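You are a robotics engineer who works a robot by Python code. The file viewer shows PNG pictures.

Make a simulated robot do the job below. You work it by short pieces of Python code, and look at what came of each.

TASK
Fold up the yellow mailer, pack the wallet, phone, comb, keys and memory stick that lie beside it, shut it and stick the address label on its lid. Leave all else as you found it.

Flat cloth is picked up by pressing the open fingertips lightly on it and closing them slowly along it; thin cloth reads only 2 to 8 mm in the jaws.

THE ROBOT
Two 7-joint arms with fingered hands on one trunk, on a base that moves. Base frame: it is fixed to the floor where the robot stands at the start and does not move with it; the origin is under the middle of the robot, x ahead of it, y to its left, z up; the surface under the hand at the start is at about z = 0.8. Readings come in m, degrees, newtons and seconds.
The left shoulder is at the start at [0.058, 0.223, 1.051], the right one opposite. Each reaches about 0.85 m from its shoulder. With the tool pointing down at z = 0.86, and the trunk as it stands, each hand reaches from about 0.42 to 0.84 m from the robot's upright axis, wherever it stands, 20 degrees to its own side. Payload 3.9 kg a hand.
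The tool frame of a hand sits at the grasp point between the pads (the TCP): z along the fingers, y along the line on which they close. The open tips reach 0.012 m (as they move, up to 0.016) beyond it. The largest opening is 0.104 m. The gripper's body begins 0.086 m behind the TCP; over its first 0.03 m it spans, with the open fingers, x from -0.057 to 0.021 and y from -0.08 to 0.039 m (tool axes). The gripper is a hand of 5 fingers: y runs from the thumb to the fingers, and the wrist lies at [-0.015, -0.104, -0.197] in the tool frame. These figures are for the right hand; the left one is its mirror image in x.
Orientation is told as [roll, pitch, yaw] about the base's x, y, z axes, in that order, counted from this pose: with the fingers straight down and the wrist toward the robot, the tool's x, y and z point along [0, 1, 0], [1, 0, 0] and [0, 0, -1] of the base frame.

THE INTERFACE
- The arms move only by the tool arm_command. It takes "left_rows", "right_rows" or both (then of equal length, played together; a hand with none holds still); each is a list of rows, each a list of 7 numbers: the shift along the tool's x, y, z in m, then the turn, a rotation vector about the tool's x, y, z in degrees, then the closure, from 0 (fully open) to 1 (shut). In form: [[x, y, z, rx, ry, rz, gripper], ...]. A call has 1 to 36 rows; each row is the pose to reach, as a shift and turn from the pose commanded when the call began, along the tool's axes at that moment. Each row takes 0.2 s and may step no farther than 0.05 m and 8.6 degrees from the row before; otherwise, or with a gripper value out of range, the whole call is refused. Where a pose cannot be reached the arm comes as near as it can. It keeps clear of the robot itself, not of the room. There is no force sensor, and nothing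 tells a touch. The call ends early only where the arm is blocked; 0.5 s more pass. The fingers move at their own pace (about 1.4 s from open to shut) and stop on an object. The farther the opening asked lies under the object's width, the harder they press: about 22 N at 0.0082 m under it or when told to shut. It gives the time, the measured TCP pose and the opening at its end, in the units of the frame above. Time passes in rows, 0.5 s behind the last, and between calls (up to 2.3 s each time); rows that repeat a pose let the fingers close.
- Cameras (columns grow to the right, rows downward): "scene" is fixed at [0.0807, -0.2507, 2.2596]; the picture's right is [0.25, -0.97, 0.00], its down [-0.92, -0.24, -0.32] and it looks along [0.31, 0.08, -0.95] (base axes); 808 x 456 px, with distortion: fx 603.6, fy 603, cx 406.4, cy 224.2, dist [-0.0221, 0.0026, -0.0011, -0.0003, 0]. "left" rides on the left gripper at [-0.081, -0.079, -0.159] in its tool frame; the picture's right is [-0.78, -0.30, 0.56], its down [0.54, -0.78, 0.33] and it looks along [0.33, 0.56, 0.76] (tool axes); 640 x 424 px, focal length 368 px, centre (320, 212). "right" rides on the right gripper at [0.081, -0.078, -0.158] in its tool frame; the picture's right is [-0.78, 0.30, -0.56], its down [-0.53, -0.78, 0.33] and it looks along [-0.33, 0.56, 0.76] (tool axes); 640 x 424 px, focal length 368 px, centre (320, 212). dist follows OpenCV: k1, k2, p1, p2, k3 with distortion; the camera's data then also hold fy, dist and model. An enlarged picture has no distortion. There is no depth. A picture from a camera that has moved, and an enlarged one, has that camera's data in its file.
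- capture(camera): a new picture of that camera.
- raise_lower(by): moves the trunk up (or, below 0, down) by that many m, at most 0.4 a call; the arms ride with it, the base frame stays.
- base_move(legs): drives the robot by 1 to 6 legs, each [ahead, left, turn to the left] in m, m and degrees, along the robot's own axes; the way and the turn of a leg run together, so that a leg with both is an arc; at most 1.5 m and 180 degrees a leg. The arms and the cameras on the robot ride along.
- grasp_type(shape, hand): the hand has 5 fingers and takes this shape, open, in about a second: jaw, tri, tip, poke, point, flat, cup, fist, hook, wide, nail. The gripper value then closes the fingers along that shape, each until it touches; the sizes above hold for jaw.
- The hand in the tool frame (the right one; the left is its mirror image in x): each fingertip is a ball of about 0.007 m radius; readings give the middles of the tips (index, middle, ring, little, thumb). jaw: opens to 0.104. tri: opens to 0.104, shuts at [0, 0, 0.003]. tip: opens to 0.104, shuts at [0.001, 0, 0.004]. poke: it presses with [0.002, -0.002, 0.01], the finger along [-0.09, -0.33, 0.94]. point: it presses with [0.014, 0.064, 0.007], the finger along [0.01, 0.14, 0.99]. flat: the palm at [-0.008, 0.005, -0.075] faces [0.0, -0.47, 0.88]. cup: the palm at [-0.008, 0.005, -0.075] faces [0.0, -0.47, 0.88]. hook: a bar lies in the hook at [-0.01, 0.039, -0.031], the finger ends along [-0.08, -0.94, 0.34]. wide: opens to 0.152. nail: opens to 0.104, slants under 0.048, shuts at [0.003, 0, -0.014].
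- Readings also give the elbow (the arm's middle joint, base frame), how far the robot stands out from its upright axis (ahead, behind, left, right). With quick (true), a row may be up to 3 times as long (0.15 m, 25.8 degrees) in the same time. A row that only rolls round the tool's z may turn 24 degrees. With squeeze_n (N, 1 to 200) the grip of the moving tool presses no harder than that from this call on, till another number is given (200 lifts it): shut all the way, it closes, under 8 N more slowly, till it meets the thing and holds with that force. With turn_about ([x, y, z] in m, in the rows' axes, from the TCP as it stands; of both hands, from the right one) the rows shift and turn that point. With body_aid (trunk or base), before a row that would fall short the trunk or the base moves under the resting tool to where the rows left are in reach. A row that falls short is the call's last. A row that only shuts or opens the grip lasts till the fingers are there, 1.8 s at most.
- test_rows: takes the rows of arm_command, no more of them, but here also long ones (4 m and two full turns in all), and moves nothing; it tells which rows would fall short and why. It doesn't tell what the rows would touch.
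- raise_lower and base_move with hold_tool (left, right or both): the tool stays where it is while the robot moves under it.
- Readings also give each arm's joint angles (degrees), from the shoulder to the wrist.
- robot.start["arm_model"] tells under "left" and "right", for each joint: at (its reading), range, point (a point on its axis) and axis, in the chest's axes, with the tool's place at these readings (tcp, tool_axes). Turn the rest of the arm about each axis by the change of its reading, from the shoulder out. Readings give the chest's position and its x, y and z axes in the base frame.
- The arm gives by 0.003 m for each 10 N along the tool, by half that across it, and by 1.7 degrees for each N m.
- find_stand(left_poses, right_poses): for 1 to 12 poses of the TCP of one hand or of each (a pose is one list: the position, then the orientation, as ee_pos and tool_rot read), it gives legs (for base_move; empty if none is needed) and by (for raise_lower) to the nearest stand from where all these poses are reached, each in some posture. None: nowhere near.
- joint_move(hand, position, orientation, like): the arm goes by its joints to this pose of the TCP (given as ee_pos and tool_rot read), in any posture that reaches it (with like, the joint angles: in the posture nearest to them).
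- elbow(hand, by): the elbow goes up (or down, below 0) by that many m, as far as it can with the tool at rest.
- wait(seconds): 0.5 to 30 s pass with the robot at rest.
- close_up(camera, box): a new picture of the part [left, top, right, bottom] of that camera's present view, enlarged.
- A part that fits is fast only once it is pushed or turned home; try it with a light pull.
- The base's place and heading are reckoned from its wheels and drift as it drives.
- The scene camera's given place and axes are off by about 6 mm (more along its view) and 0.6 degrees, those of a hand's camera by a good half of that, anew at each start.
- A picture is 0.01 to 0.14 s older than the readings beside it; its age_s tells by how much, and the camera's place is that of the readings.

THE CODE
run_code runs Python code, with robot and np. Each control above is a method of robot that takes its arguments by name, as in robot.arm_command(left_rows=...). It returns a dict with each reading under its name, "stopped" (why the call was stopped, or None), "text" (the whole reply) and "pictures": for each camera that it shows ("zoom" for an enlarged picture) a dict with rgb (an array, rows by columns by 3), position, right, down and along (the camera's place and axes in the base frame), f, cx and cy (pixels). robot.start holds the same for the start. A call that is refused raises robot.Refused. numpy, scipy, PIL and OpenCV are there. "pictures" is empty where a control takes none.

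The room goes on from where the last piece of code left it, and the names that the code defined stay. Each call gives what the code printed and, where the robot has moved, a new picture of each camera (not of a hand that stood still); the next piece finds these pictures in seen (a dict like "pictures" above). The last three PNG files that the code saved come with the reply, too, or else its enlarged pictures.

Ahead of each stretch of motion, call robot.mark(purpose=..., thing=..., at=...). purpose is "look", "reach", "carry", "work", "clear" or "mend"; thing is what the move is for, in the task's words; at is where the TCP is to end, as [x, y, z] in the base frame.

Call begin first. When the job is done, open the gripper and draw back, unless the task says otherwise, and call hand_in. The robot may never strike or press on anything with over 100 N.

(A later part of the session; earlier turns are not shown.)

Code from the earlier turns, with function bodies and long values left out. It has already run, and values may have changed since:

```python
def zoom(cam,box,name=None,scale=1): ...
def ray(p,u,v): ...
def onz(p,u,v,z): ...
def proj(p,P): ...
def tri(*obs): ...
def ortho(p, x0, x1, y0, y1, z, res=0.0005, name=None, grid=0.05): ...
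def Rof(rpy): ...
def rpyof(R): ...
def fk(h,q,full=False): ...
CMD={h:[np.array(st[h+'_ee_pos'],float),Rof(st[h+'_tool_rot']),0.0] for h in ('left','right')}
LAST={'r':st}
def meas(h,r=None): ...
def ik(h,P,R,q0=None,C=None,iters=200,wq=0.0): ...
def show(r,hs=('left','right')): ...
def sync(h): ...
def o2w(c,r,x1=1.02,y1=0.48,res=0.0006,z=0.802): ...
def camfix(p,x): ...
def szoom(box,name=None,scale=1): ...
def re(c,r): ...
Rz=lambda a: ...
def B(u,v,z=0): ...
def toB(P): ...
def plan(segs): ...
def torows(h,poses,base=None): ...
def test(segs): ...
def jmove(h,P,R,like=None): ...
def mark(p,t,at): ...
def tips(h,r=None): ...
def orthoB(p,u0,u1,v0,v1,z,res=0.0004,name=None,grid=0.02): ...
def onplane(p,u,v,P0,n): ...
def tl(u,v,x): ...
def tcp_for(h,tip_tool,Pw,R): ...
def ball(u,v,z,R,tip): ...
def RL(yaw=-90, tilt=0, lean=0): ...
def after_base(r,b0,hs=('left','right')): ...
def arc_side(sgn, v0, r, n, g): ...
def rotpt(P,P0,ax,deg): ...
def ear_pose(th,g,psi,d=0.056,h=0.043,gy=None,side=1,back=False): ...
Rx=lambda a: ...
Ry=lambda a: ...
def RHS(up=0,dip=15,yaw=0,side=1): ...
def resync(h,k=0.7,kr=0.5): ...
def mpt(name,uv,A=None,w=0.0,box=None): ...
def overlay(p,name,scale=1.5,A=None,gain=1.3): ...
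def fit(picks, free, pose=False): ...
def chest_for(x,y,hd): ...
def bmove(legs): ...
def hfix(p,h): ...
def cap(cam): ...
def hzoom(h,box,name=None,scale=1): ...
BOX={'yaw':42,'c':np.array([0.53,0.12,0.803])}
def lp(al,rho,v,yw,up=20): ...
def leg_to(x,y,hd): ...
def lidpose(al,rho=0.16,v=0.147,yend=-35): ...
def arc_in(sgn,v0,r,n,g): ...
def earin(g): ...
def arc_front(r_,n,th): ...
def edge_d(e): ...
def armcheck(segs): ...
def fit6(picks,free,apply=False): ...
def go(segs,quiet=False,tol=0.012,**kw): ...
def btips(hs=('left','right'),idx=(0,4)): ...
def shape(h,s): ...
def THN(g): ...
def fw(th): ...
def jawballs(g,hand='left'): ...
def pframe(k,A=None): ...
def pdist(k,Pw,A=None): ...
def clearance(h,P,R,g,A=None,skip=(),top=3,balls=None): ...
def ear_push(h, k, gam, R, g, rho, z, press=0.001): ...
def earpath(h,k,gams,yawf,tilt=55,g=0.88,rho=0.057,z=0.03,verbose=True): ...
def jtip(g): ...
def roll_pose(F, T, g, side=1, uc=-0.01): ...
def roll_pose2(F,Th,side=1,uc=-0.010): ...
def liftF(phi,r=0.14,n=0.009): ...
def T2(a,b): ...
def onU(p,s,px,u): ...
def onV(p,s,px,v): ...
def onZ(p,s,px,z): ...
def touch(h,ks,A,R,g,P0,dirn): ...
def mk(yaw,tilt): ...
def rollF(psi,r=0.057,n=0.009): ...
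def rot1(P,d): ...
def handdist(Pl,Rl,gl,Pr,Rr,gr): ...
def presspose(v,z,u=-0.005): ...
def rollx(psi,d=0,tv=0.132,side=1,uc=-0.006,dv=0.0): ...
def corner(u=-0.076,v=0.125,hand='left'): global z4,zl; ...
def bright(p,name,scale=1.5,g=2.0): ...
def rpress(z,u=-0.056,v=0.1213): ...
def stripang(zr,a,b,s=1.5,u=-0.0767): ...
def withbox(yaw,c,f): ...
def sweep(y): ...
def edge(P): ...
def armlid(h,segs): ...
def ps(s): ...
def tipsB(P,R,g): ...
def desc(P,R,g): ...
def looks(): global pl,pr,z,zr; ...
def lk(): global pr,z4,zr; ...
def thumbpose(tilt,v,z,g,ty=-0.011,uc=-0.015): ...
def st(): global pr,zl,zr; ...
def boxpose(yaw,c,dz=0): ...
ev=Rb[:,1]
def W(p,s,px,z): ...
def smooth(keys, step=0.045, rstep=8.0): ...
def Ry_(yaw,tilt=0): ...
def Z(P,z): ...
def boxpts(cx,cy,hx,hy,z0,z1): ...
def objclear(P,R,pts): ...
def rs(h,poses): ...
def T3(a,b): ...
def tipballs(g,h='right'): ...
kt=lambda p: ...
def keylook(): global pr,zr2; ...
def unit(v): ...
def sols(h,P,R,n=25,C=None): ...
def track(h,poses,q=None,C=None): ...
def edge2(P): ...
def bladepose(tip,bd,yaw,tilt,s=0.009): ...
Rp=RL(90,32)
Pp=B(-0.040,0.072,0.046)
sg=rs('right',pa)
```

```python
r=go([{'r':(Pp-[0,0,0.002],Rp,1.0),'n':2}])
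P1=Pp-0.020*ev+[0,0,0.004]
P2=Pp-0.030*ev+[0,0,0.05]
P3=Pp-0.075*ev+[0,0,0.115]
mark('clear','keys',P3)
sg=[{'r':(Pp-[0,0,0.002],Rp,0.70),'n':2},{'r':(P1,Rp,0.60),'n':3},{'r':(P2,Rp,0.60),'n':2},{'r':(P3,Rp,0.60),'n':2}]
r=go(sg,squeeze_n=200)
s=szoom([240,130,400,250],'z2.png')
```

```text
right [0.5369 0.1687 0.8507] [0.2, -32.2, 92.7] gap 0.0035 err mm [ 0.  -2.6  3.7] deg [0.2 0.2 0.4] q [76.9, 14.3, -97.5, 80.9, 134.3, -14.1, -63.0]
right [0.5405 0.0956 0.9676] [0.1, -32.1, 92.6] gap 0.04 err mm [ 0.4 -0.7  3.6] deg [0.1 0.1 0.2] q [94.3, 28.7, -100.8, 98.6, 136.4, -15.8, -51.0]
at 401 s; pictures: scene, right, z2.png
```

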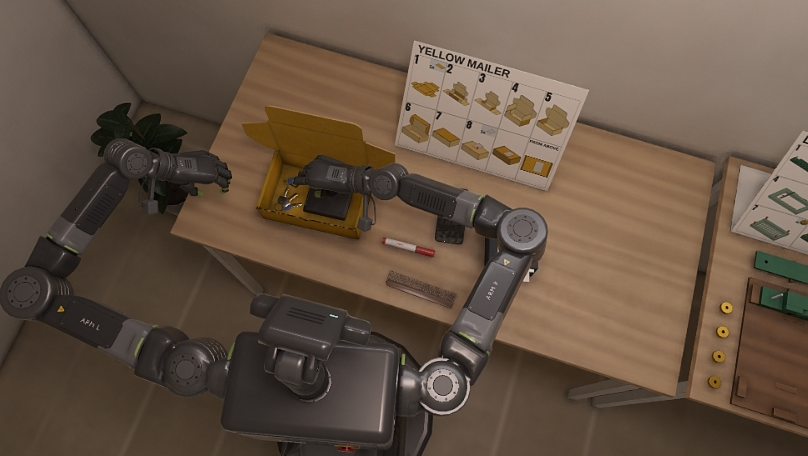

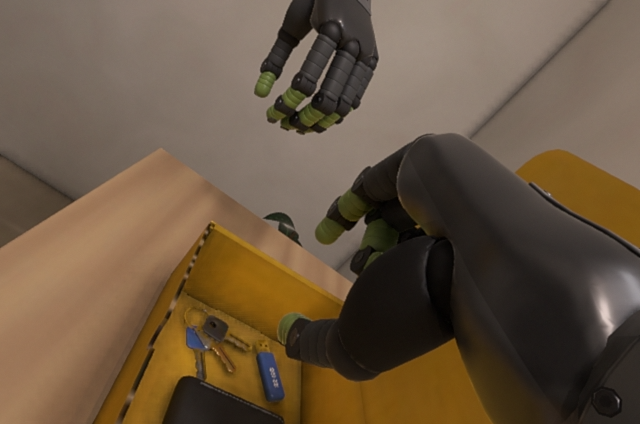

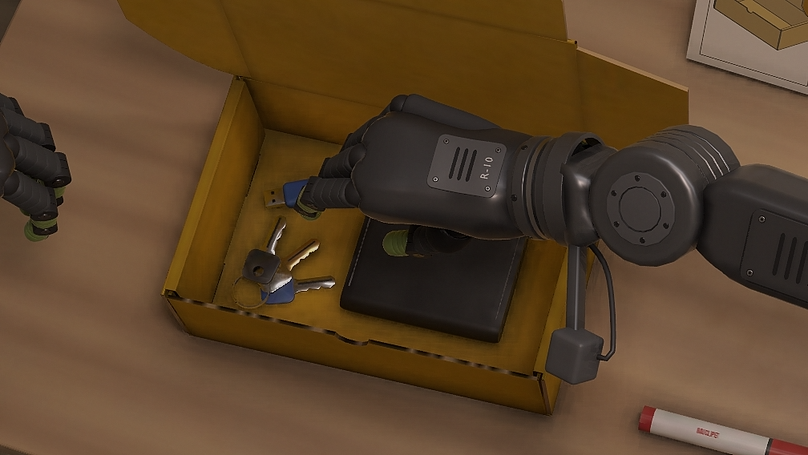

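```python
for g in [0,0.1,0.2,0.3,0.4]:
    print(g, np.round(np.array([b[0] if isinstance(b,tuple) else b for b in jawballs(g)],dtype=object)[:6].astype(float),4).tolist() if False else jawballs(g)[:5])
Pph=np.array([0.632,-0.243,0.812]); Rph=Ry_(96,0)
Pa=Pph+[0,0,0.085]
keys=[(CMD['r'][0],CMD['r'][1],0.0),(np.array([0.575,-0.06,0.985]),Ry_(94,18),0.0),(np.array([0.622,-0.21,0.955]),Ry_(96,4),0.0),(Pa,Rph,0.0)]
poses=smooth(keys)
sg=rs('r',poses)
print(test(sg))
```

```text
.009 , 0.012 , 0.0073, 0.008 , 0.0088, 0.009 , 0.012 , 0.0073, 0.008 , 0.0088, 0.009 , 0.012 , 0.0073, 0.008 , 0.0088, 0.009 ,
       0.012 , 0.0085, 0.0095, 0.014 , 0.018 , 0.02  , 0.02  , 0.02  , 0.02  , 0.02  , 0.02  , 0.02  , 0.02  , 0.02  , 0.045 , 0.036 , 0.022 ]), ['t0', 'd0', 'p0', 'q0', 'm0', 't1', 'd1', 'p1', 'q1', 'm1', 't2', 'd2', 'p2', 'q2', 'm2', 't3', 'd3', 'p3', 'q3', 'm3', 't4', 'd4', 'p4', 'q4', 'b', 'b', 'b', 'b', 'b', 'b', 'b', 'b', 'b', 'w', 'w2', 'cam'])
0.1 (array([[-0.006 ,  0.0538,  0.0031],
       [-0.006 ,  0.0499, -0.014 ],
       [-0.006 ,  0.0409, -0.0382],
       [-0.006 ,  0.0294, -0.0566],
       [-0.006 ,  0.018 , -0.075 ],
       [ 0.011 ,  0.0538,  0.004 ],
       [ 0.011 ,  0.0499, -0.0133],
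       [ 0.011 ,  0.0409, -0.0378],
       [ 0.011 ,  0.0295, -0.0564],
       [ 0.011 ,  0.018 , -0.075 ],
       [ 0.0279,  0.0548,  0.    ],
       [ 0.0279,  0.0506, -0.0166],
       [ 0.0279,  0.0413, -0.0399],
       [ 0.0279,  0.0297, -0.0575],
       [ 0.0279,  0.018 , -0.075 ],
       [ 0.0429,  0.0523, -0.0183],
       [ 0.0429,  0.0486, -0.0322],
       [ 0.0429,  0.0399, -0.0514],
       [ 0.0429,  0.029 , -0.0652],
       [ 0.0429,  0.018 , -0.079 ],
       [-0.    , -0.0548,  0.0021],
       [-0.    , -0.0522, -0.0207],
       [-0.    , -0.0471, -0.0475],
       [-0.    , -0.0379, -0.0684],
       [ 0.04  ,  0.012 , -0.095 ],
       [ 0.04  , -0.02  , -0.11  ],
       [ 0.04  , -0.05  , -0.125 ],
       [ 0.018 ,  0.012 , -0.095 ],
       [ 0.018 , -0.02  , -0.11  ],
       [ 0.018 , -0.05  , -0.125 ],
       [-0.004 ,  0.012 , -0.095 ],
       [-0.004 , -0.02  , -0.11  ],
       [-0.004 , -0.05  , -0.125 ],
       [ 0.015 , -0.104 , -0.197 ],
       [ 0.015 , -0.075 , -0.155 ],
       [-0.081 , -0.082 , -0.168 ]]), array([0.0073, 0.008 , 0.0088, 0.009 , 0.012 , 0.0073, 0.008 , 0.0088, 0.009 , 0.012 , 0.0073, 0.008 , 0.0088, 0.009 , 0.012 , 0.0073, 0.008 , 0.0088, 0.009 ,
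       0.012 , 0.0085, 0.0095, 0.014 , 0.018 , 0.02  , 0.02  , 0.02  , 0.02  , 0.02  , 0.02  , 0.02  , 0.02  , 0.02  , 0.045 , 0.036 , 0.022 ]), ['t0', 'd0', 'p0', 'q0', 'm0', 't1', 'd1', 'p1', 'q1', 'm1', 't2', 'd2', 'p2', 'q2', 'm2', 't3', 'd3', 'p3', 'q3', 'm3', 't4', 'd4', 'p4', 'q4', 'b', 'b', 'b', 'b', 'b', 'b', 'b', 'b', 'b', 'w', 'w2', 'cam'])
0.2 (array([[-0.006 ,  0.0486,  0.0032],
       [-0.006 ,  0.0467, -0.0141],
       [-0.006 ,  0.0398, -0.0385],
       [-0.006 ,  0.0289, -0.0567],
       [-0.006 ,  0.018 , -0.075 ],
       [ 0.011 ,  0.0486,  0.004 ],
       [ 0.011 ,  0.0467, -0.0134],
       [ 0.011 ,  0.0398, -0.038 ],
       [ 0.011 ,  0.0289, -0.0565],
       [ 0.011 ,  0.018 , -0.075 ],
       [ 0.0278,  0.0496,  0.    ],
       [ 0.0278,  0.0475, -0.0168],
       [ 0.0278,  0.0403, -0.0402],
       [ 0.0278,  0.0291, -0.0576],
       [ 0.0278,  0.018 , -0.075 ],
       [ 0.0428,  0.0476, -0.0176],
       [ 0.0428,  0.0458, -0.0319],
       [ 0.0428,  0.0391, -0.0513],
       [ 0.0428,  0.0286, -0.0652],
       [ 0.0428,  0.018 , -0.079 ],
       [-0.    , -0.0496,  0.0022],
       [-0.    , -0.049 , -0.0206],
       [-0.    , -0.046 , -0.0474],
       [-0.    , -0.0375, -0.0684],
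       [ 0.04  ,  0.012 , -0.095 ],
       [ 0.04  , -0.02  , -0.11  ],
       [ 0.04  , -0.05  , -0.125 ],
       [ 0.018 ,  0.012 , -0.095 ],
       [ 0.018 , -0.02  , -0.11  ],
       [ 0.018 , -0.05  , -0.125 ],
       [-0.004 ,  0.012 , -0.095 ],
       [-0.004 , -0.02  , -0.11  ],
       [-0.004 , -0.05  , -0.125 ],
       [ 0.015 , -0.104 , -0.197 ],
       [ 0.015 , -0.075 , -0.155 ],
       [-0.081 , -0.082 , -0.168 ]]), array([0.0073, 0.008 , 0.0088, 0.009 , 0.012 , 0.0073, 0.008 , 0.0088, 0.009 , 0.012 , 0.0073, 0.008 , 0.0088, 0.009 , 0.012 , 0.0073, 0.008 , 0.0088, 0.009 ,
       0.012 , 0.0085, 0.0095, 0.014 , 0.018 , 0.02  , 0.02  , 0.02  , 0.02  , 0.02  , 0.02  , 0.02  , 0.02  , 0.02  , 0.045 , 0.036 , 0.022 ]), ['t0', 'd0', 'p0', 'q0', 'm0', 't1', 'd1', 'p1', 'q1', 'm1', 't2', 'd2', 'p2', 'q2', 'm2', 't3', 'd3', 'p3', 'q3', 'm3', 't4', 'd4', 'p4', 'q4', 'b', 'b', 'b', 'b', 'b', 'b', 'b', 'b', 'b', 'w', 'w2', 'cam'])
0.3 (array([[-0.006 ,  0.0434,  0.0033],
       [-0.006 ,  0.0436, -0.0141],
       [-0.006 ,  0.0388, -0.0385],
       [-0.006 ,  0.0284, -0.0567],
       [-0.006 ,  0.018 , -0.075 ],
       [ 0.011 ,  0.0434,  0.004 ],
       [ 0.011 ,  0.0436, -0.0135],
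       [ 0.011 ,  0.0388, -0.0381],
       [ 0.011 ,  0.0284, -0.0566],
       [ 0.011 ,  0.018 , -0.075 ],
       [ 0.0277,  0.0444,  0.    ],
       [ 0.0277,  0.0443, -0.0168],
       [ 0.0277,  0.0392, -0.0403],
       [ 0.0277,  0.0286, -0.0577],
       [ 0.0277,  0.018 , -0.075 ],
       [ 0.0427,  0.0429, -0.0169],
       [ 0.0427,  0.043 , -0.0314],
       [ 0.0427,  0.0383, -0.0511],
       [ 0.0427,  0.0282, -0.0651],
       [ 0.0427,  0.018 , -0.079 ],
       [-0.    , -0.0444,  0.0023],
       [-0.    , -0.0459, -0.0204],
       [-0.    , -0.045 , -0.0471],
       [-0.    , -0.0371, -0.0682],
       [ 0.04  ,  0.012 , -0.095 ],
       [ 0.04  , -0.02  , -0.11  ],
       [ 0.04  , -0.05  , -0.125 ],
       [ 0.018 ,  0.012 , -0.095 ],
       [ 0.018 , -0.02  , -0.11  ],
       [ 0.018 , -0.05  , -0.125 ],
       [-0.004 ,  0.012 , -0.095 ],
       [-0.004 , -0.02  , -0.11  ],
       [-0.004 , -0.05  , -0.125 ],
       [ 0.015 , -0.104 , -0.197 ],
       [ 0.015 , -0.075 , -0.155 ],
       [-0.081 , -0.082 , -0.168 ]]), array([0.0073, 0.008 , 0.0088, 0.009 , 0.012 , 0.0073, 0.008 , 0.0088, 0.009 , 0.012 , 0.0073, 0.008 , 0.0088, 0.009 , 0.012 , 0.0073, 0.008 , 0.0088, 0.009 ,
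       0.012 , 0.0085, 0.0095, 0.014 , 0.018 , 0.02  , 0.02  , 0.02  , 0.02  , 0.02  , 0.02  , 0.02  , 0.02  , 0.02  , 0.045 , 0.036 , 0.022 ]), ['t0', 'd0', 'p0', 'q0', 'm0', 't1', 'd1', 'p1', 'q1', 'm1', 't2', 'd2', 'p2', 'q2', 'm2', 't3', 'd3', 'p3', 'q3', 'm3', 't4', 'd4', 'p4', 'q4', 'b', 'b', 'b', 'b', 'b', 'b', 'b', 'b', 'b', 'w', 'w2', 'cam'])
0.4 (array([[-0.006 ,  0.0382,  0.0034],
       [-0.006 ,  0.0405, -0.0139],
       [-0.006 ,  0.0378, -0.0383],
       [-0.006 ,  0.0279, -0.0566],
       [-0.006 ,  0.018 , -0.075 ],
       [ 0.011 ,  0.0382,  0.004 ],
       [ 0.011 ,  0.0405, -0.0134],
       [ 0.011 ,  0.0378, -0.038 ],
       [ 0.011 ,  0.0279, -0.0565],
       [ 0.011 ,  0.018 , -0.075 ],
       [ 0.0276,  0.0392,  0.    ],
       [ 0.0276,  0.0412, -0.0168],
       [ 0.0276,  0.0382, -0.0402],
       [ 0.0276,  0.0281, -0.0576],
       [ 0.0276,  0.018 , -0.075 ],
       [ 0.0426,  0.0382, -0.0162],
       [ 0.0426,  0.0403, -0.0308],
       [ 0.0426,  0.0376, -0.0507],
       [ 0.0426,  0.0278, -0.0648],
       [ 0.0426,  0.018 , -0.079 ],
       [-0.    , -0.0392,  0.0024],
       [-0.    , -0.0427, -0.0201],
       [-0.    , -0.0439, -0.0467],
       [-0.    , -0.0367, -0.068 ],
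       [ 0.04  ,  0.012 , -0.095 ],
       [ 0.04  , -0.02  , -0.11  ],
       [ 0.04  , -0.05  , -0.125 ],
       [ 0.018 ,  0.012 , -0.095 ],
       [ 0.018 , -0.02  , -0.11  ],
       [ 0.018 , -0.05  , -0.125 ],
       [-0.004 ,  0.012 , -0.095 ],
       [-0.004 , -0.02  , -0.11  ],
       [-0.004 , -0.05  , -0.125 ],
       [ 0.015 , -0.104 , -0.197 ],
       [ 0.015 , -0.075 , -0.155 ],
       [-0.081 , -0.082 , -0.168 ]]), array([0.0073, 0.008 , 0.0088, 0.009 , 0.012 , 0.0073, 0.008 , 0.0088, 0.009 , 0.012 , 0.0073, 0.008 , 0.0088, 0.009 , 0.012 , 0.0073, 0.008 , 0.0088, 0.009 ,
       0.012 , 0.0085, 0.0095, 0.014 , 0.018 , 0.02  , 0.02  , 0.02  , 0.02  , 0.02  , 0.02  , 0.02  , 0.02  , 0.02  , 0.045 , 0.036 , 0.022 ]), ['t0', 'd0', 'p0', 'q0', 'm0', 't1', 'd1', 'p1', 'q1', 'm1', 't2', 'd2', 'p2', 'q2', 'm2', 't3', 'd3', 'p3', 'q3', 'm3', 't4', 'd4', 'p4', 'q4', 'b', 'b', 'b', 'b', 'b', 'b', 'b', 'b', 'b', 'w', 'w2', 'cam'])
Traceback (most recent call last):
  File "code235", line 5, in <module>
    keys=[(CMD['r'][0],CMD['r'][1],0.0),(np.array([0.575,-0.06,0.985]),Ry_(94,18),0.0),(np.array([0.622,-0.21,0.955]),Ry_(96,4),0.0),(Pa,Rph,0.0)]
           ~~~^^^^^
KeyError: 'r'
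at 401 s; pictures: none, as the robot has not moved
```

```python
print(CMD.keys())
for k in CMD: print(k, CMD[k])
Pph=np.array([0.632,-0.243,0.812]); Rph=Ry_(96,0)
Pa=Pph+[0,0,0.085]
c=CMD['right']
print(type(c))
```

```text
dict_keys(['left', 'right'])
left [array([0.4775, 0.3014, 0.98  ]), array([[ 0.8607,  0.509 ,  0.    ],
       [ 0.509 , -0.8607,  0.    ],
       [ 0.    , -0.    , -1.    ]]), 0.66]
right [array([0.5401, 0.0963, 0.964 ]), array([[-0.9991, -0.0363, -0.0227],
       [-0.0428,  0.8473,  0.5294],
       [ 0.    ,  0.5299, -0.848 ]]), 0.6]
<class 'list'>
at 401 s; pictures: none, as the robot has not moved
```

```python
keys=[(c[0],c[1],0.0),(np.array([0.575,-0.06,0.985]),Ry_(94,18),0.0),(np.array([0.622,-0.21,0.955]),Ry_(96,4),0.0),(Pa,Rph,0.0)]
poses=smooth(keys)
sg=rs('r',poses)
print(test(sg))
print(len(sg))
```

```text
9 rows: every row is in reach
right fingertips at the last pose, as now bent (base frame): [[0.63, -0.216, 0.896], [0.643, -0.247, 0.947], [0.659, -0.248, 0.955], [0.67, -0.248, 0.962], [0.636, -0.273, 0.897]]
None
9
at 401 s; pictures: scene
```

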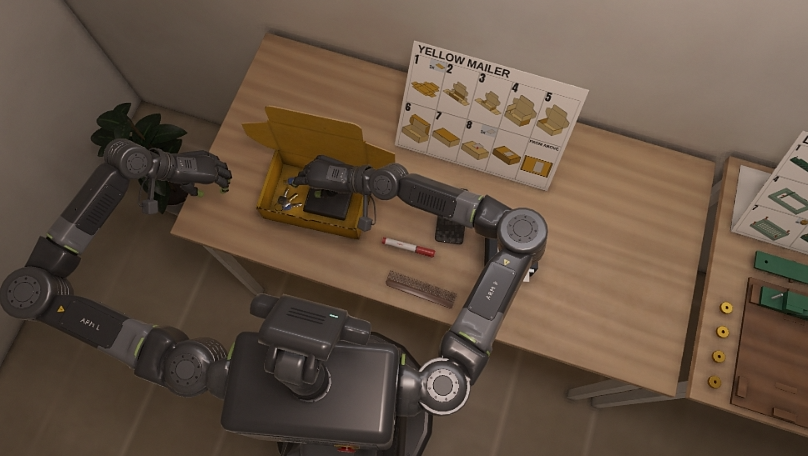

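```python
keys=[(c[0],c[1],0.0),(np.array([0.56,-0.07,0.98]),Ry_(94,18),0.0),(np.array([0.605,-0.215,0.945]),Ry_(96,4),0.0),(Pa,Rph,0.0)]
poses=smooth(keys)
sg=rs('r',poses)
for P,R,g in poses: print(np.round(P,3), clearance('right',P,R,0.0,top=1))
mark('reach','phone',Pph)
shape('right','jaw')
r=go(sg)
p=hzoom('right',[100,60,640,418],'z1.png')
s=szoom([400,170,520,260],'z2.png')
```

```text
[0.543 0.053 0.973] [(52.5, 'inR', 't4')]
[0.547 0.01  0.978] [(54.0, 'tuck', 'b')]
[ 0.553 -0.032  0.98 ] [(58.8, 'tuck', 'p3')]
[ 0.561 -0.073  0.98 ] [(55.3, 'flR', 'd3')]
[ 0.57  -0.117  0.976] [(49.2, 'flR', 'd3')]
[ 0.582 -0.161  0.967] [(44.7, 'flR', 't3')]
[ 0.597 -0.199  0.954] [(60.1, 'flR', 't3')]
[ 0.612 -0.225  0.935] [(77.7, 'flR', 't3')]
[ 0.632 -0.243  0.897] [(98.4, 'flR', 't3')]
right [ 0.635  -0.2424  0.9004] [0.2, 0.0, 95.9] gap 0.1029 err mm [3.  0.6 3.4] deg [-0.   0.2 -0.1] q [100.3, 54.9, -108.1, 85.9, 129.9, -60.1, -68.9]
at 405 s; pictures: scene, right, z1.png, z2.png
```

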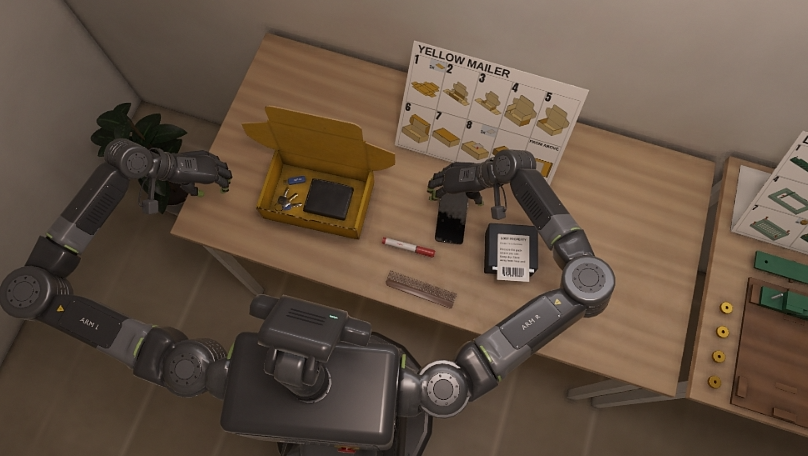

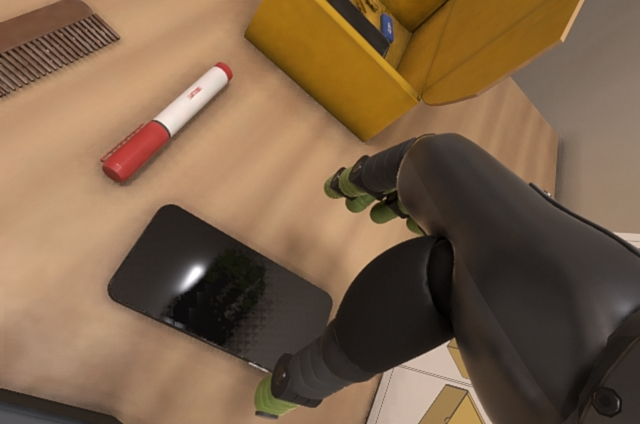

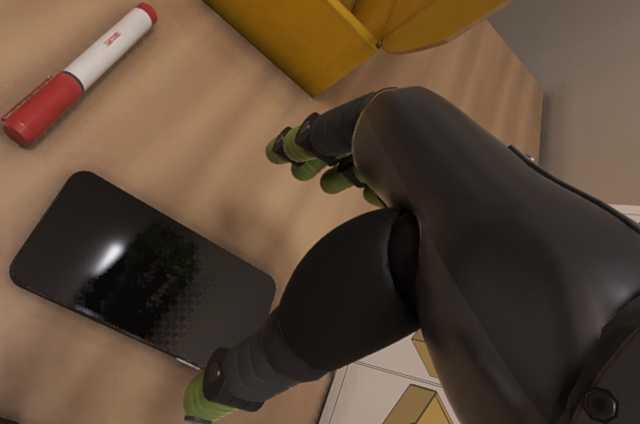

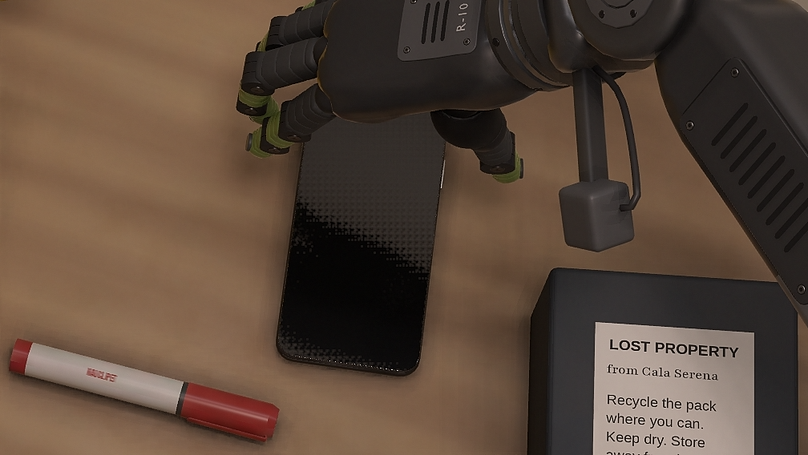

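```python
pr=seen['right']
for px in [(183,209),(322,288),(113,301),(245,360),(112,276),(157,212)]:
    print(px, np.round(W(pr,1,px,0.809),4))
for px in [(300,170),(277,340),(441,190),(420,360),(300,363),(400,376)]:
    print(px, np.round(W(s,1,px,0.809),4))
sc=szoom([375,255,470,315],'z1.png')
sl=szoom([470,215,590,290],'z2.png')
pc=hzoom('right',[0,0,160,106],'z3.png')
```

```text
(183, 209) [ 0.5592 -0.21    0.809 ]
(322, 288) [ 0.6825 -0.1944  0.809 ]
(113, 301) [ 0.562  -0.2831  0.809 ]
(245, 360) [ 0.6519 -0.272   0.809 ]
(112, 276) [ 0.5525 -0.2718  0.809 ]
(157, 212) [ 0.5475 -0.2229  0.809 ]
(300, 170) [ 0.6498 -0.205   0.809 ]
(277, 340) [ 0.5577 -0.2159  0.809 ]
(441, 190) [ 0.6581 -0.2774  0.809 ]
(420, 360) [ 0.5663 -0.2879  0.809 ]
(300, 363) [ 0.5489 -0.23    0.809 ]
(400, 376) [ 0.5554 -0.2802  0.809 ]
at 405 s; pictures: z1.png, z2.png, z3.png
```

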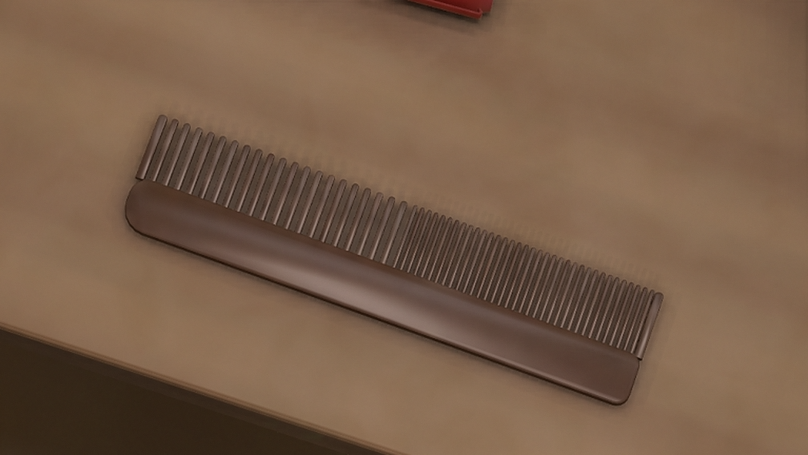

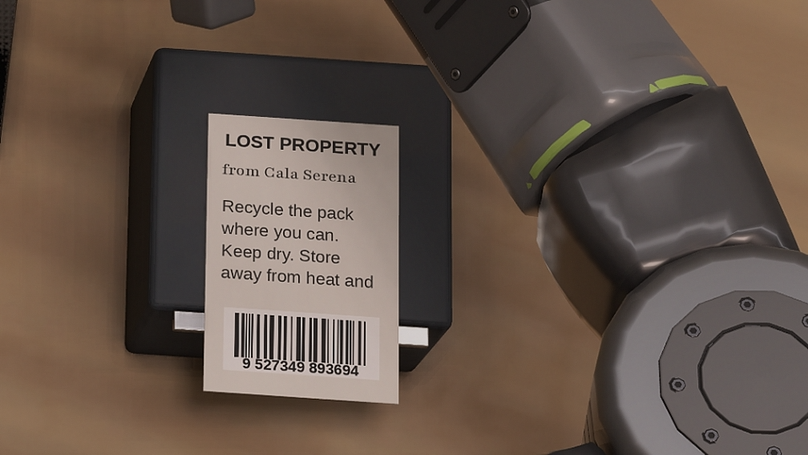

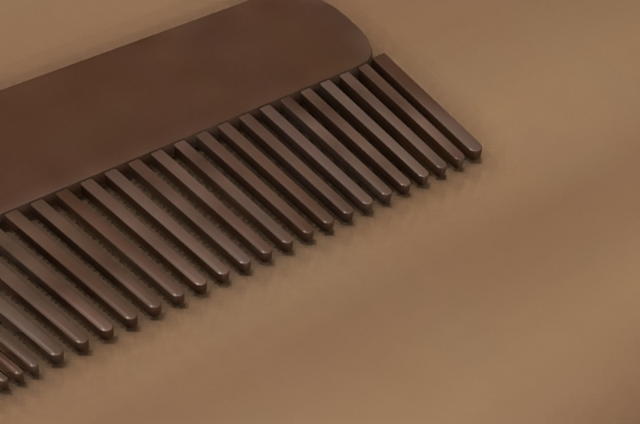

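```python
Rph=Ry_(97,0)
Pph=np.array([0.6245-0.003,-0.2402-0.0005,0.8095])
sg=[{'r':(Pph+[0,0,0.04],Rph,0.06),'n':2},{'r':(Pph+[0,0,0.008],Rph,0.10),'n':2},{'r':(Pph,Rph,0.10),'n':2}]
r=go(sg)
r=go([{'r':(Pph,Rph,1.0),'n':1},{'r':(Pph,Rph,1.0),'n':2}],squeeze_n=16)
print(tips('right'))
```

```text
right [ 0.6237 -0.2397  0.811 ] [-0.1, 0.1, 97.0] gap 0.0939 err mm [2.2 1.  1.5] deg [-0.1 -0.1  0. ] q [90.1, 53.5, -108.9, 84.4, 128.8, -52.0, -75.6]
right [ 0.6235 -0.2395  0.8109] [-0.2, -0.2, 96.9] gap 0.0712 err mm [2.  1.2 1.4] deg [ 0.2 -0.2 -0.1] q [90.0, 53.6, -108.8, 84.3, 129.0, -52.0, -75.9]
[[ 0.6118 -0.1953  0.8052]
 [ 0.6289 -0.1947  0.807 ]
 [ 0.6454 -0.1945  0.811 ]
 [ 0.6613 -0.191   0.8238]
 [ 0.6276 -0.2771  0.8076]]
at 409 s; pictures: scene, right
```

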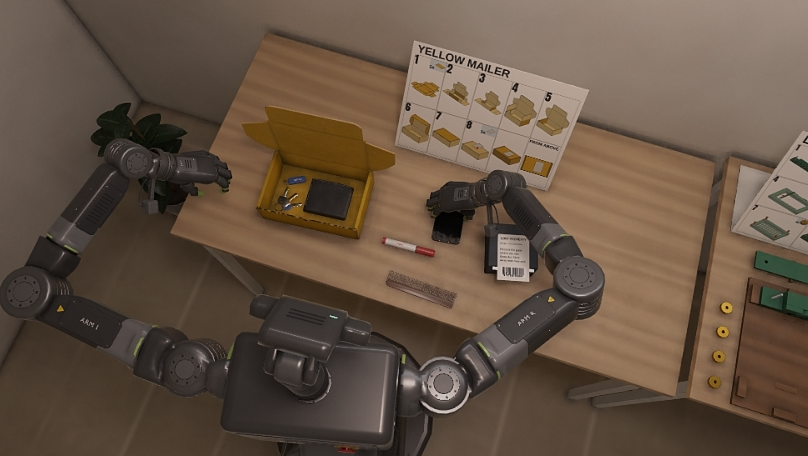

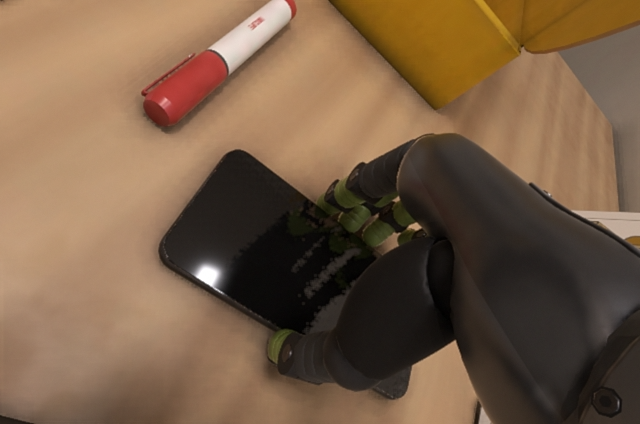

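```python
pr=seen['right']
E=[W(pr,1,px,0.809) for px in [(243,152),(320,205),(165,258),(268,322),(161,240),(222,158),(392,398),(409,380)]]
for e in E: print(np.round(e,4))
Pq=B(0.006,-0.026,0.03)
mark('carry','phone',Pq)
r=go([{'r':(Pph+[0,0,0.008],Rph,1.0),'n':1},{'r':(Pph+[0,0,0.018],Rph,1.0),'n':1},{'r':(Pph+[0,0,0.035],Rph,1.0),'n':1}])
```

```text
[ 0.5538 -0.2045  0.809 ]
[ 0.6061 -0.1977  0.809 ]
[ 0.5572 -0.2743  0.809 ]
[ 0.6117 -0.2711  0.809 ]
[ 0.5512 -0.269   0.809 ]
[ 0.5478 -0.2162  0.809 ]
[ 0.6946 -0.2659  0.809 ]
[ 0.703  -0.2517  0.809 ]
right [ 0.624  -0.2425  0.847 ] [-0.2, 0.1, 97.0] gap 0.0702 err mm [ 2.5 -1.8  2.5] deg [-0.1 -0.2  0. ] q [93.2, 54.8, -108.0, 86.3, 128.1, -54.8, -72.7]
at 411 s; pictures: scene, right
```

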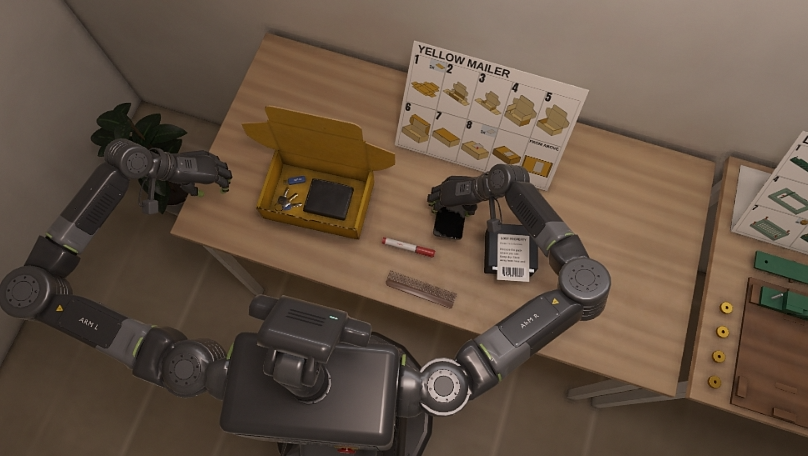

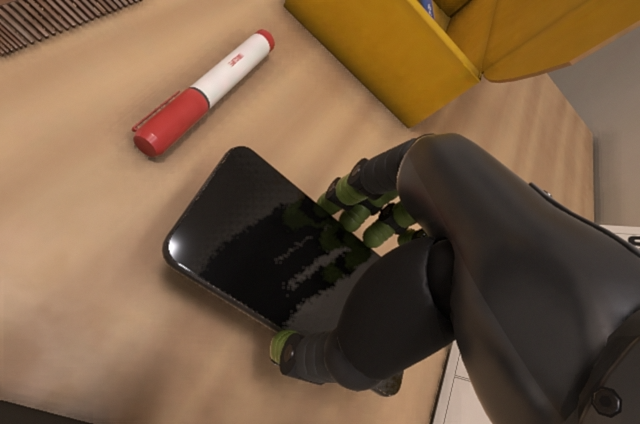

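```python
Rq=Ry_(BOX['yaw']+1.0 if isinstance(BOX,dict) else 3.45,0)
Pq=B(0.004,-0.022,0.030)
c=CMD['right']
keys=[(c[0],c[1],1.0),(np.array([0.605,-0.225,0.905]),Ry_(86,0),1.0),(np.array([0.565,-0.13,0.935]),Ry_(55,0),1.0),(np.array([0.562,-0.01,0.935]),Ry_(22,0),1.0),(Pq+[-0.003,-0.008,0.092],Ry_(6,0),1.0),(Pq+[0,0,0.065],Rq,1.0)]
poses=smooth(keys,0.035,6.5)
sg=rs('r',poses)
for P,R,g in poses:
    cs=[toB(P+R@np.array([a*0.078,b*0.038,0.01])) for a in(-1,1) for b in (-1,1)]
    print(np.round(P,3), round(rpyof(R)[2]), clearance('right',P,R,0.3,top=1), 'umax',round(max(x[0] for x in cs),3),'z',round(cs[0][2],3))
test(sg)
```

```text
[ 0.614 -0.235  0.88 ] 92 [(106.6, 'flR', 'p3')] umax 0.098 z 0.067
[ 0.606 -0.226  0.904] 87 [(98.1, 'flR', 'd3')] umax 0.093 z 0.091
[ 0.597 -0.214  0.914] 81 [(91.0, 'flR', 'd3')] umax 0.088 z 0.101
[ 0.588 -0.198  0.922] 75 [(82.1, 'flR', 'd3')] umax 0.081 z 0.109
[ 0.579 -0.18   0.928] 69 [(72.3, 'flR', 'd3')] umax 0.074 z 0.115
[ 0.571 -0.16   0.932] 64 [(62.5, 'flR', 'd3')] umax 0.067 z 0.119
[ 0.566 -0.14   0.935] 58 [(53.5, 'flR', 'd3')] umax 0.062 z 0.122
[ 0.565 -0.121  0.935] 52 [(45.0, 'flR', 'd3')] umax 0.059 z 0.122
[ 0.564 -0.102  0.935] 47 [(38.8, 'flR', 'd3')] umax 0.057 z 0.122
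[ 0.563 -0.082  0.935] 41 [(36.0, 'flR', 'd3')] umax 0.053 z 0.122
[ 0.563 -0.062  0.935] 35 [(36.5, 'flR', 'd3')] umax 0.05 z 0.122
[ 0.562 -0.04   0.935] 29 [(37.4, 'flR', 'd3')] umax 0.045 z 0.122
[ 0.562 -0.017  0.935] 24 [(38.7, 'flR', 'd3')] umax 0.041 z 0.122
[0.565 0.011 0.934] 18 [(37.6, 'flR', 'd3')] umax 0.038 z 0.121
[0.574 0.046 0.931] 12 [(30.5, 'lid', 'd3')] umax 0.042 z 0.118
[0.581 0.07  0.926] 6 [(25.4, 'lid', 'd3')] umax 0.044 z 0.113
[0.585 0.079 0.898] 3 [(23.5, 'lid', 'd2')] umax 0.043 z 0.085
17 rows: every row is in reach
right fingertips at the last pose, as now bent (base frame): [[0.632, 0.087, 0.895], [0.631, 0.07, 0.897], [0.629, 0.054, 0.901], [0.633, 0.038, 0.914], [0.548, 0.076, 0.898]]
at 411 s; pictures: scene
```

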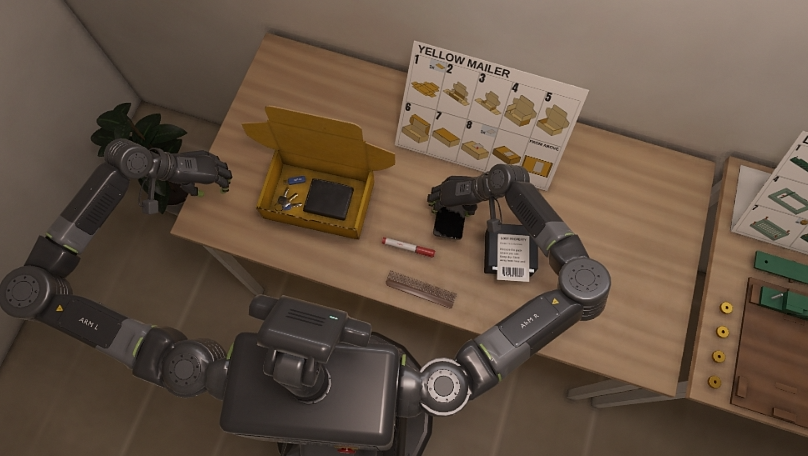

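```python
r=go(sg)
s=szoom([240,130,400,250],'z2.png')
```

```text
right [0.5868 0.0778 0.9046] [-0.1, -0.1, 3.8] gap 0.0712 err mm [ 2.  -1.4  6.6] deg [-0.1 -0.1  0.3] q [108.5, 0.1, -113.0, 90.9, 66.4, -73.0, 105.0]
at 415 s; pictures: scene, right, z2.png
```

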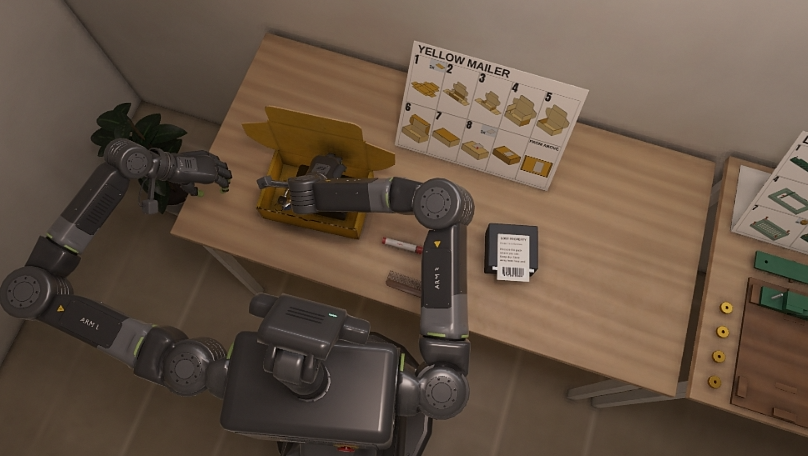

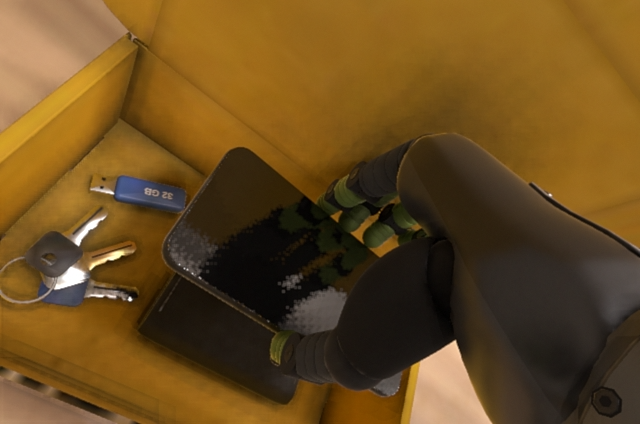

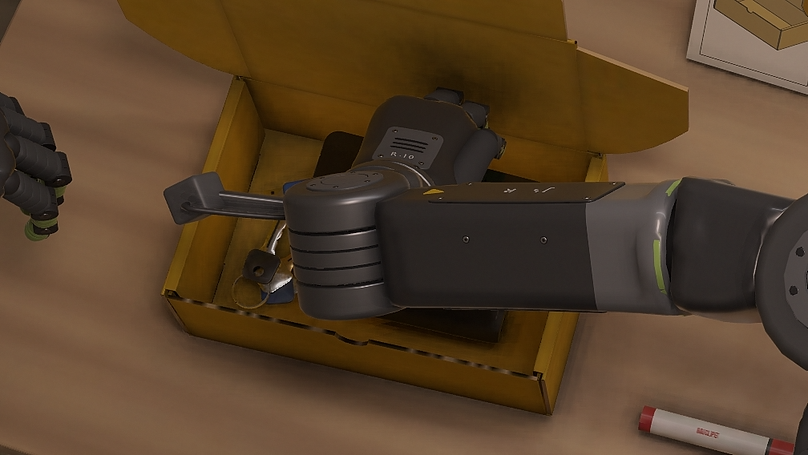

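```python
Pq=B(0.003,-0.018,0.0245)
r=go([{'r':(Pq+[0,0,0.03],Rq,1.0),'n':2},{'r':(Pq+[0,0,0.008],Rq,1.0),'n':1},{'r':(Pq,Rq,1.0),'n':2}])
print(toB(meas('right',r)[0]))
```

```text
right [0.5846 0.0835 0.8347] [-0.2, -0.1, 3.3] gap 0.0712 err mm [0.9 0.3 7.2] deg [-0.2 -0.1 -0.2] q [96.2, -1.0, -111.8, 86.8, 55.2, -75.1, 106.2]
[ 0.0039 -0.0177  0.0317]
at 416 s; pictures: scene, right
```

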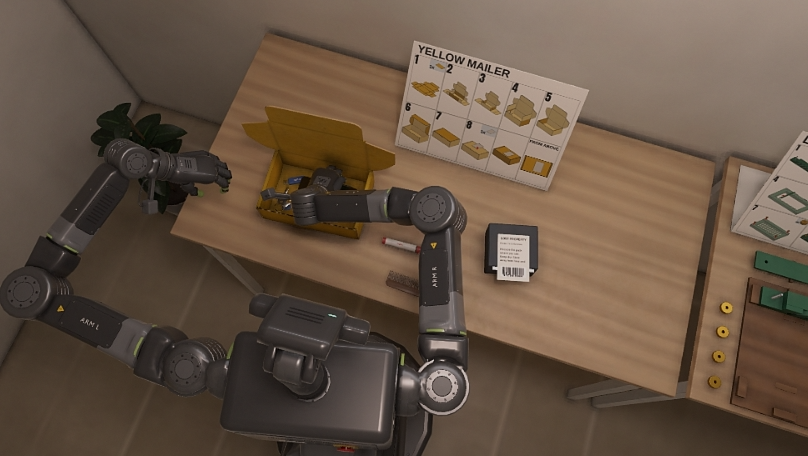

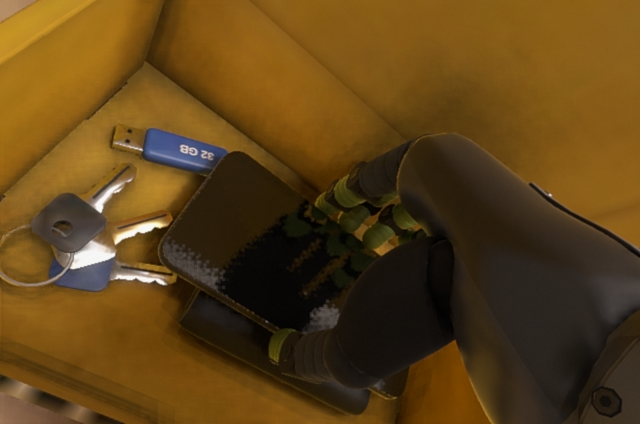

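```python
for px in [(160,115),(661,294),(135,232),(622,405),(126,210),(637,375)]:
    print(px,np.round(W(sc,1,px,0.805),4))
for px in [(0,325),(385,454)]:
    print('edge',np.round(W(sc,1,px,0.802),4))
for px in [(480,150),(383,55),(8,385)]:
    print('hand',np.round(W(pc,1,px,0.805),4))
Ppark=np.array([0.60,-0.22,0.99]); Rpark=Ry_(85,15)
keys=[(Pq,Rq,0.17),(Pq+[-0.003,0,0.06],Rq,0.17),(Pq+[-0.015,-0.03,0.125],Ry_(12,3),0.17),(np.array([0.555,-0.07,0.985]),Ry_(50,10),0.17),(Ppark,Rpark,0.17)]
poses=smooth(keys)
for P,R,g in poses: print(np.round(P,3), clearance('right',P,R,g,top=1))
sgr=rs('r',poses)
test(sgr)
```

```text
(160, 115) [ 0.4458 -0.1294  0.805 ]
(661, 294) [ 0.4305 -0.3032  0.805 ]
(135, 232) [ 0.4056 -0.132   0.805 ]
(622, 405) [ 0.3916 -0.2995  0.805 ]
(126, 210) [ 0.412  -0.1272  0.805 ]
(637, 375) [ 0.4024 -0.3019  0.805 ]
edge [ 0.365  -0.0977  0.802 ]
edge [ 0.3568 -0.2294  0.802 ]
hand [ 0.4473 -0.1258  0.805 ]
hand [ 0.4249 -0.1231  0.805 ]
hand [ 0.4398 -0.2191  0.805 ]
[0.582 0.083 0.87 ] [(20.4, 'back', 't2')]
[0.577 0.078 0.913] [(23.7, 'lid', 't2')]
[0.569 0.056 0.95 ] [(30.0, 'lid', 't2')]
[0.565 0.036 0.962] [(31.8, 'lid', 't3')]
[0.561 0.013 0.971] [(33.6, 'lid', 't3')]
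[ 0.558 -0.01   0.977] [(35.8, 'flR', 't3')]
[ 0.556 -0.036  0.982] [(38.3, 'flR', 't3')]
[ 0.555 -0.062  0.984] [(40.7, 'flR', 't3')]
[ 0.556 -0.09   0.986] [(41.9, 'flR', 't3')]
[ 0.562 -0.12   0.988] [(42.7, 'flR', 't3')]
[ 0.572 -0.152  0.989] [(52.1, 'flR', 't3')]
[ 0.585 -0.185  0.99 ] [(67.9, 'flR', 't2')]
[ 0.6  -0.22  0.99] [(90.7, 'flR', 't2')]
13 rows: every row is in reach
right fingertips at the last pose, as now bent (base frame): [[0.6, -0.175, 0.999], [0.616, -0.179, 1.0], [0.633, -0.184, 1.003], [0.648, -0.186, 1.017], [0.597, -0.257, 0.98]]
at 416 s; pictures: scene
```

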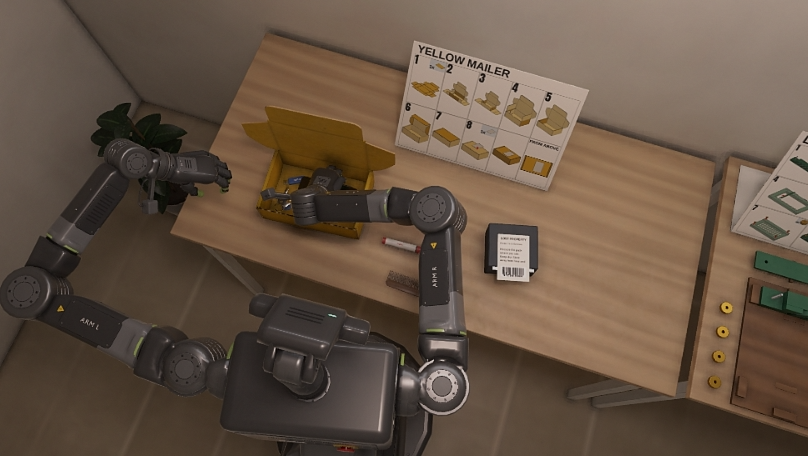

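```python
mark('clear','phone',Ppark)
r=go([{'r':(Pq,Rq,0.17),'n':1},{'r':(Pq+[0,0,0.004],Rq,0.17),'n':1}]+sgr,squeeze_n=200)
s=szoom([240,130,400,250],'z2.png')
```

```text
right [ 0.6023 -0.2211  0.991 ] [0.0, -15.2, 85.0] gap 0.0869 err mm [ 2.3 -1.1  1. ] deg [ 0.2 -0.  -0. ] q [102.7, 67.6, -98.2, 100.6, 134.3, -53.5, -56.2]
at 421 s; pictures: scene, right, z2.png
```

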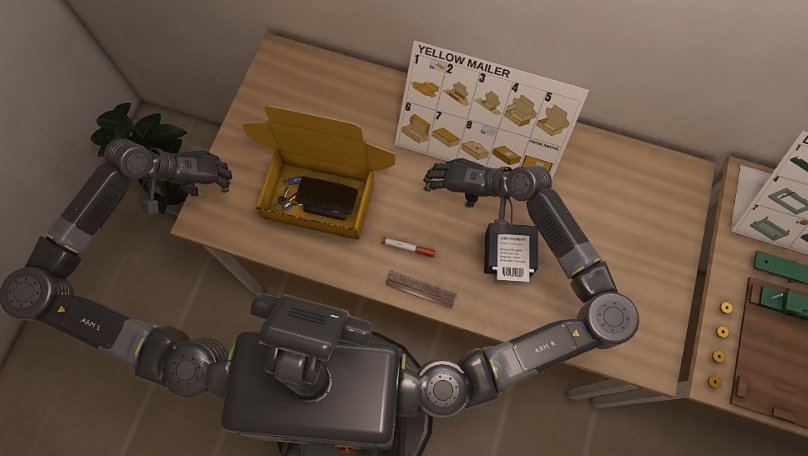

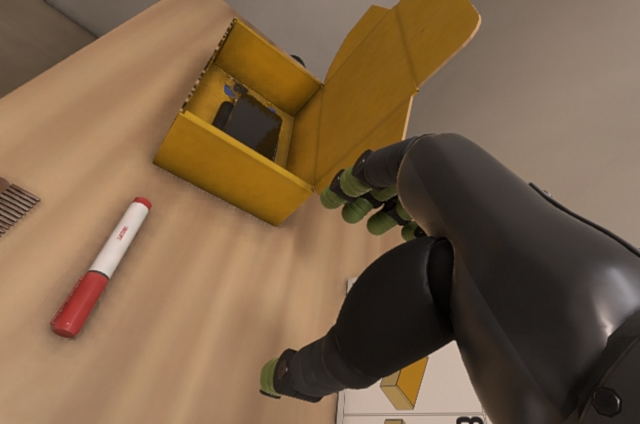

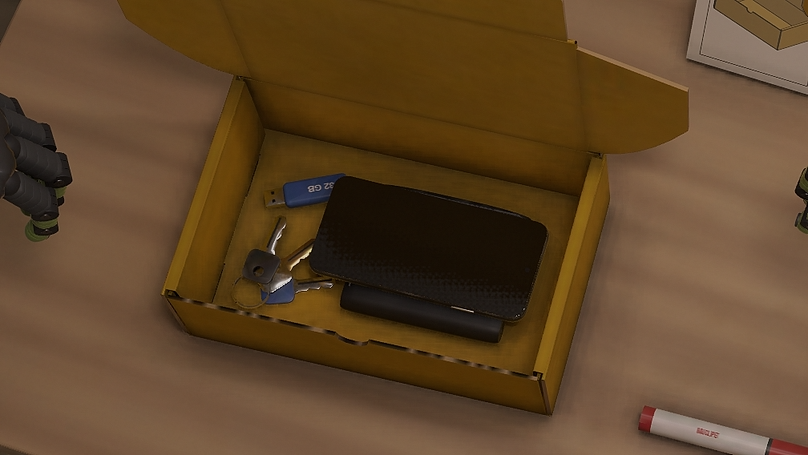

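```python
Pcm=np.array([0.4205,-0.213,0.81]); Rcm=Ry_(-5,0)
c=CMD['left']
keys=[(c[0],c[1],0.54),(np.array([0.455,0.11,0.975]),Ry_(-38,0),0.54),(np.array([0.43,-0.11,0.94]),Ry_(-14,0),0.54),(Pcm+[0,0,0.055],Rcm,0.54)]
poses=smooth(keys)
sgl=rs('l',poses)
test(sgl+[{'l':(Pcm,Rcm,0.54),'n':2}])
q=track('left',poses+[(Pcm,Rcm,0.54)])
print(q)
print(LAST['r']['text'][-1800:])
```

```text
15 rows: every row is in reach
left fingertips at the last pose, as now bent (base frame): [[0.443, -0.221, 0.805], [0.444, -0.204, 0.805], [0.446, -0.187, 0.809], [0.45, -0.174, 0.821], [0.393, -0.211, 0.806]]
(array([  92.3825,  -18.4349, -113.4439,  104.6761,   47.691 ,  -83.807 ,  118.2652]), np.float64(0.00015671469235822407), np.float64(4.565087456459107), array([[ 0.1072,  0.0704,  1.1373],
       [ 0.0947,  0.1388,  1.1371],
       [ 0.192 ,  0.1248,  1.1347],
       [ 0.4162,  0.0741,  1.1214],
       [ 0.3972, -0.0151,  1.0833],
       [ 0.3177, -0.1889,  1.0073],
       [ 0.3507, -0.1918,  0.9634]]))
t: 421.2
left_ee_pos: [0.4763, 0.3023, 0.9807]
left_tool_rot: [0.1, 0.2, -59.5]
left_finger_gap: 0.0359
left_shape: jaw
left_fingertips: [[-0.0065, 0.0243, 0.0033], [0.0119, 0.0253, 0.0042], [0.0285, 0.0249, 0.0004], [0.0419, 0.0281, -0.0124], [-0.0003, -0.026, 0.0035]]
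left_joint angles: [107.1, 75.3, -98.4, 101.5, 120.8, -67.5, -48.4]
left_elbow: [0.14, 0.4632, 1.1601]
right_ee_pos: [0.6023, -0.2211, 0.991]
right_tool_rot: [0.0, -15.2, 85.0]
right_finger_gap: 0.0869
right_shape: jaw
right_fingertips: [[0.0063, 0.0498, 0.0029], [-0.0115, 0.0511, 0.0048], [-0.0278, 0.0516, 0.0001], [-0.0431, 0.0489, -0.0154], [0.0002, -0.0522, 0.0033]]
right_joint angles: [102.7, 67.6, -98.2, 100.6, 134.3, -53.5, -56.2]
right_elbow: [0.3687, -0.5691, 1.1577]
right joints allow a turn about the tool's z of: [220.0, -140.0]
trunk travel left (down, up): [-0.256, 0.136]
robot x, y, heading: [0.1089, -0.0912, 10.4]
stands out: [0.525, 0.391, 0.601, 0.586]
chest position: [0.097, -0.0896, 1.1398]
chest axes: [[0.9816, 0.1782, -0.0689], [-0.1787, 0.9839, -0.0002], [0.0677, 0.0125, 0.9976]]
at 421 s; pictures: scene
```

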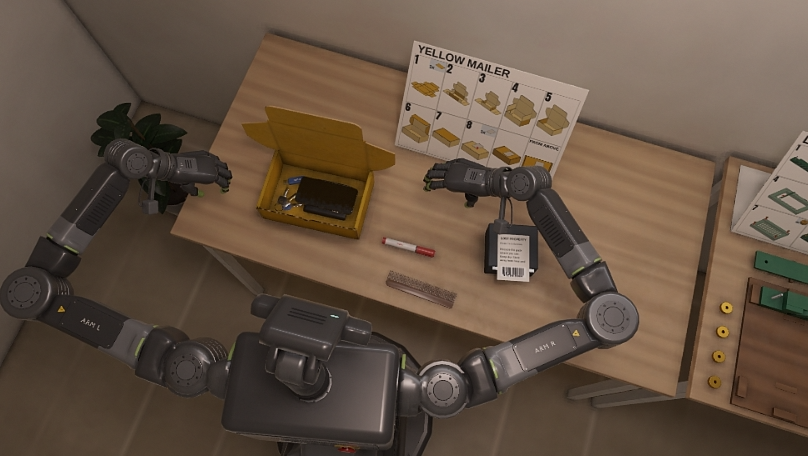

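```python
mark('reach','comb',Pcm)
shape('left','nail')
r=go(sgl)
print(r['left_fingertips'], r['left_finger_gap'])
print(tips('left'))
pl=seen['left'] if 'left' in seen else None
p=hzoom('left',[160,130,560,395],'z1.png')
s=szoom([360,240,480,320],'z2.png')
```

```text
left [ 0.4178 -0.2184  0.8628] [0.1, 0.0, -4.9] gap 0.0472 err mm [-2.7 -5.4 -2.2] deg [ 0.1 -0.   0.1] q [81.2, -14.0, -97.5, 108.5, 41.3, -100.5, 104.8]
[[-0.0018, 0.0312, -0.0135], [0.0085, -0.0034, -0.0474], [0.0252, -0.0066, -0.054], [0.0366, -0.0089, -0.0624], [-0.0013, -0.0314, -0.0138]] 0.0472
[[ 0.4487 -0.2229  0.8763]
 [ 0.4151 -0.2097  0.9102]
 [ 0.4134 -0.1928  0.9168]
 [ 0.412  -0.1813  0.9253]
 [ 0.3864 -0.217   0.8766]]
at 425 s; pictures: scene, left, z1.png, z2.png
```

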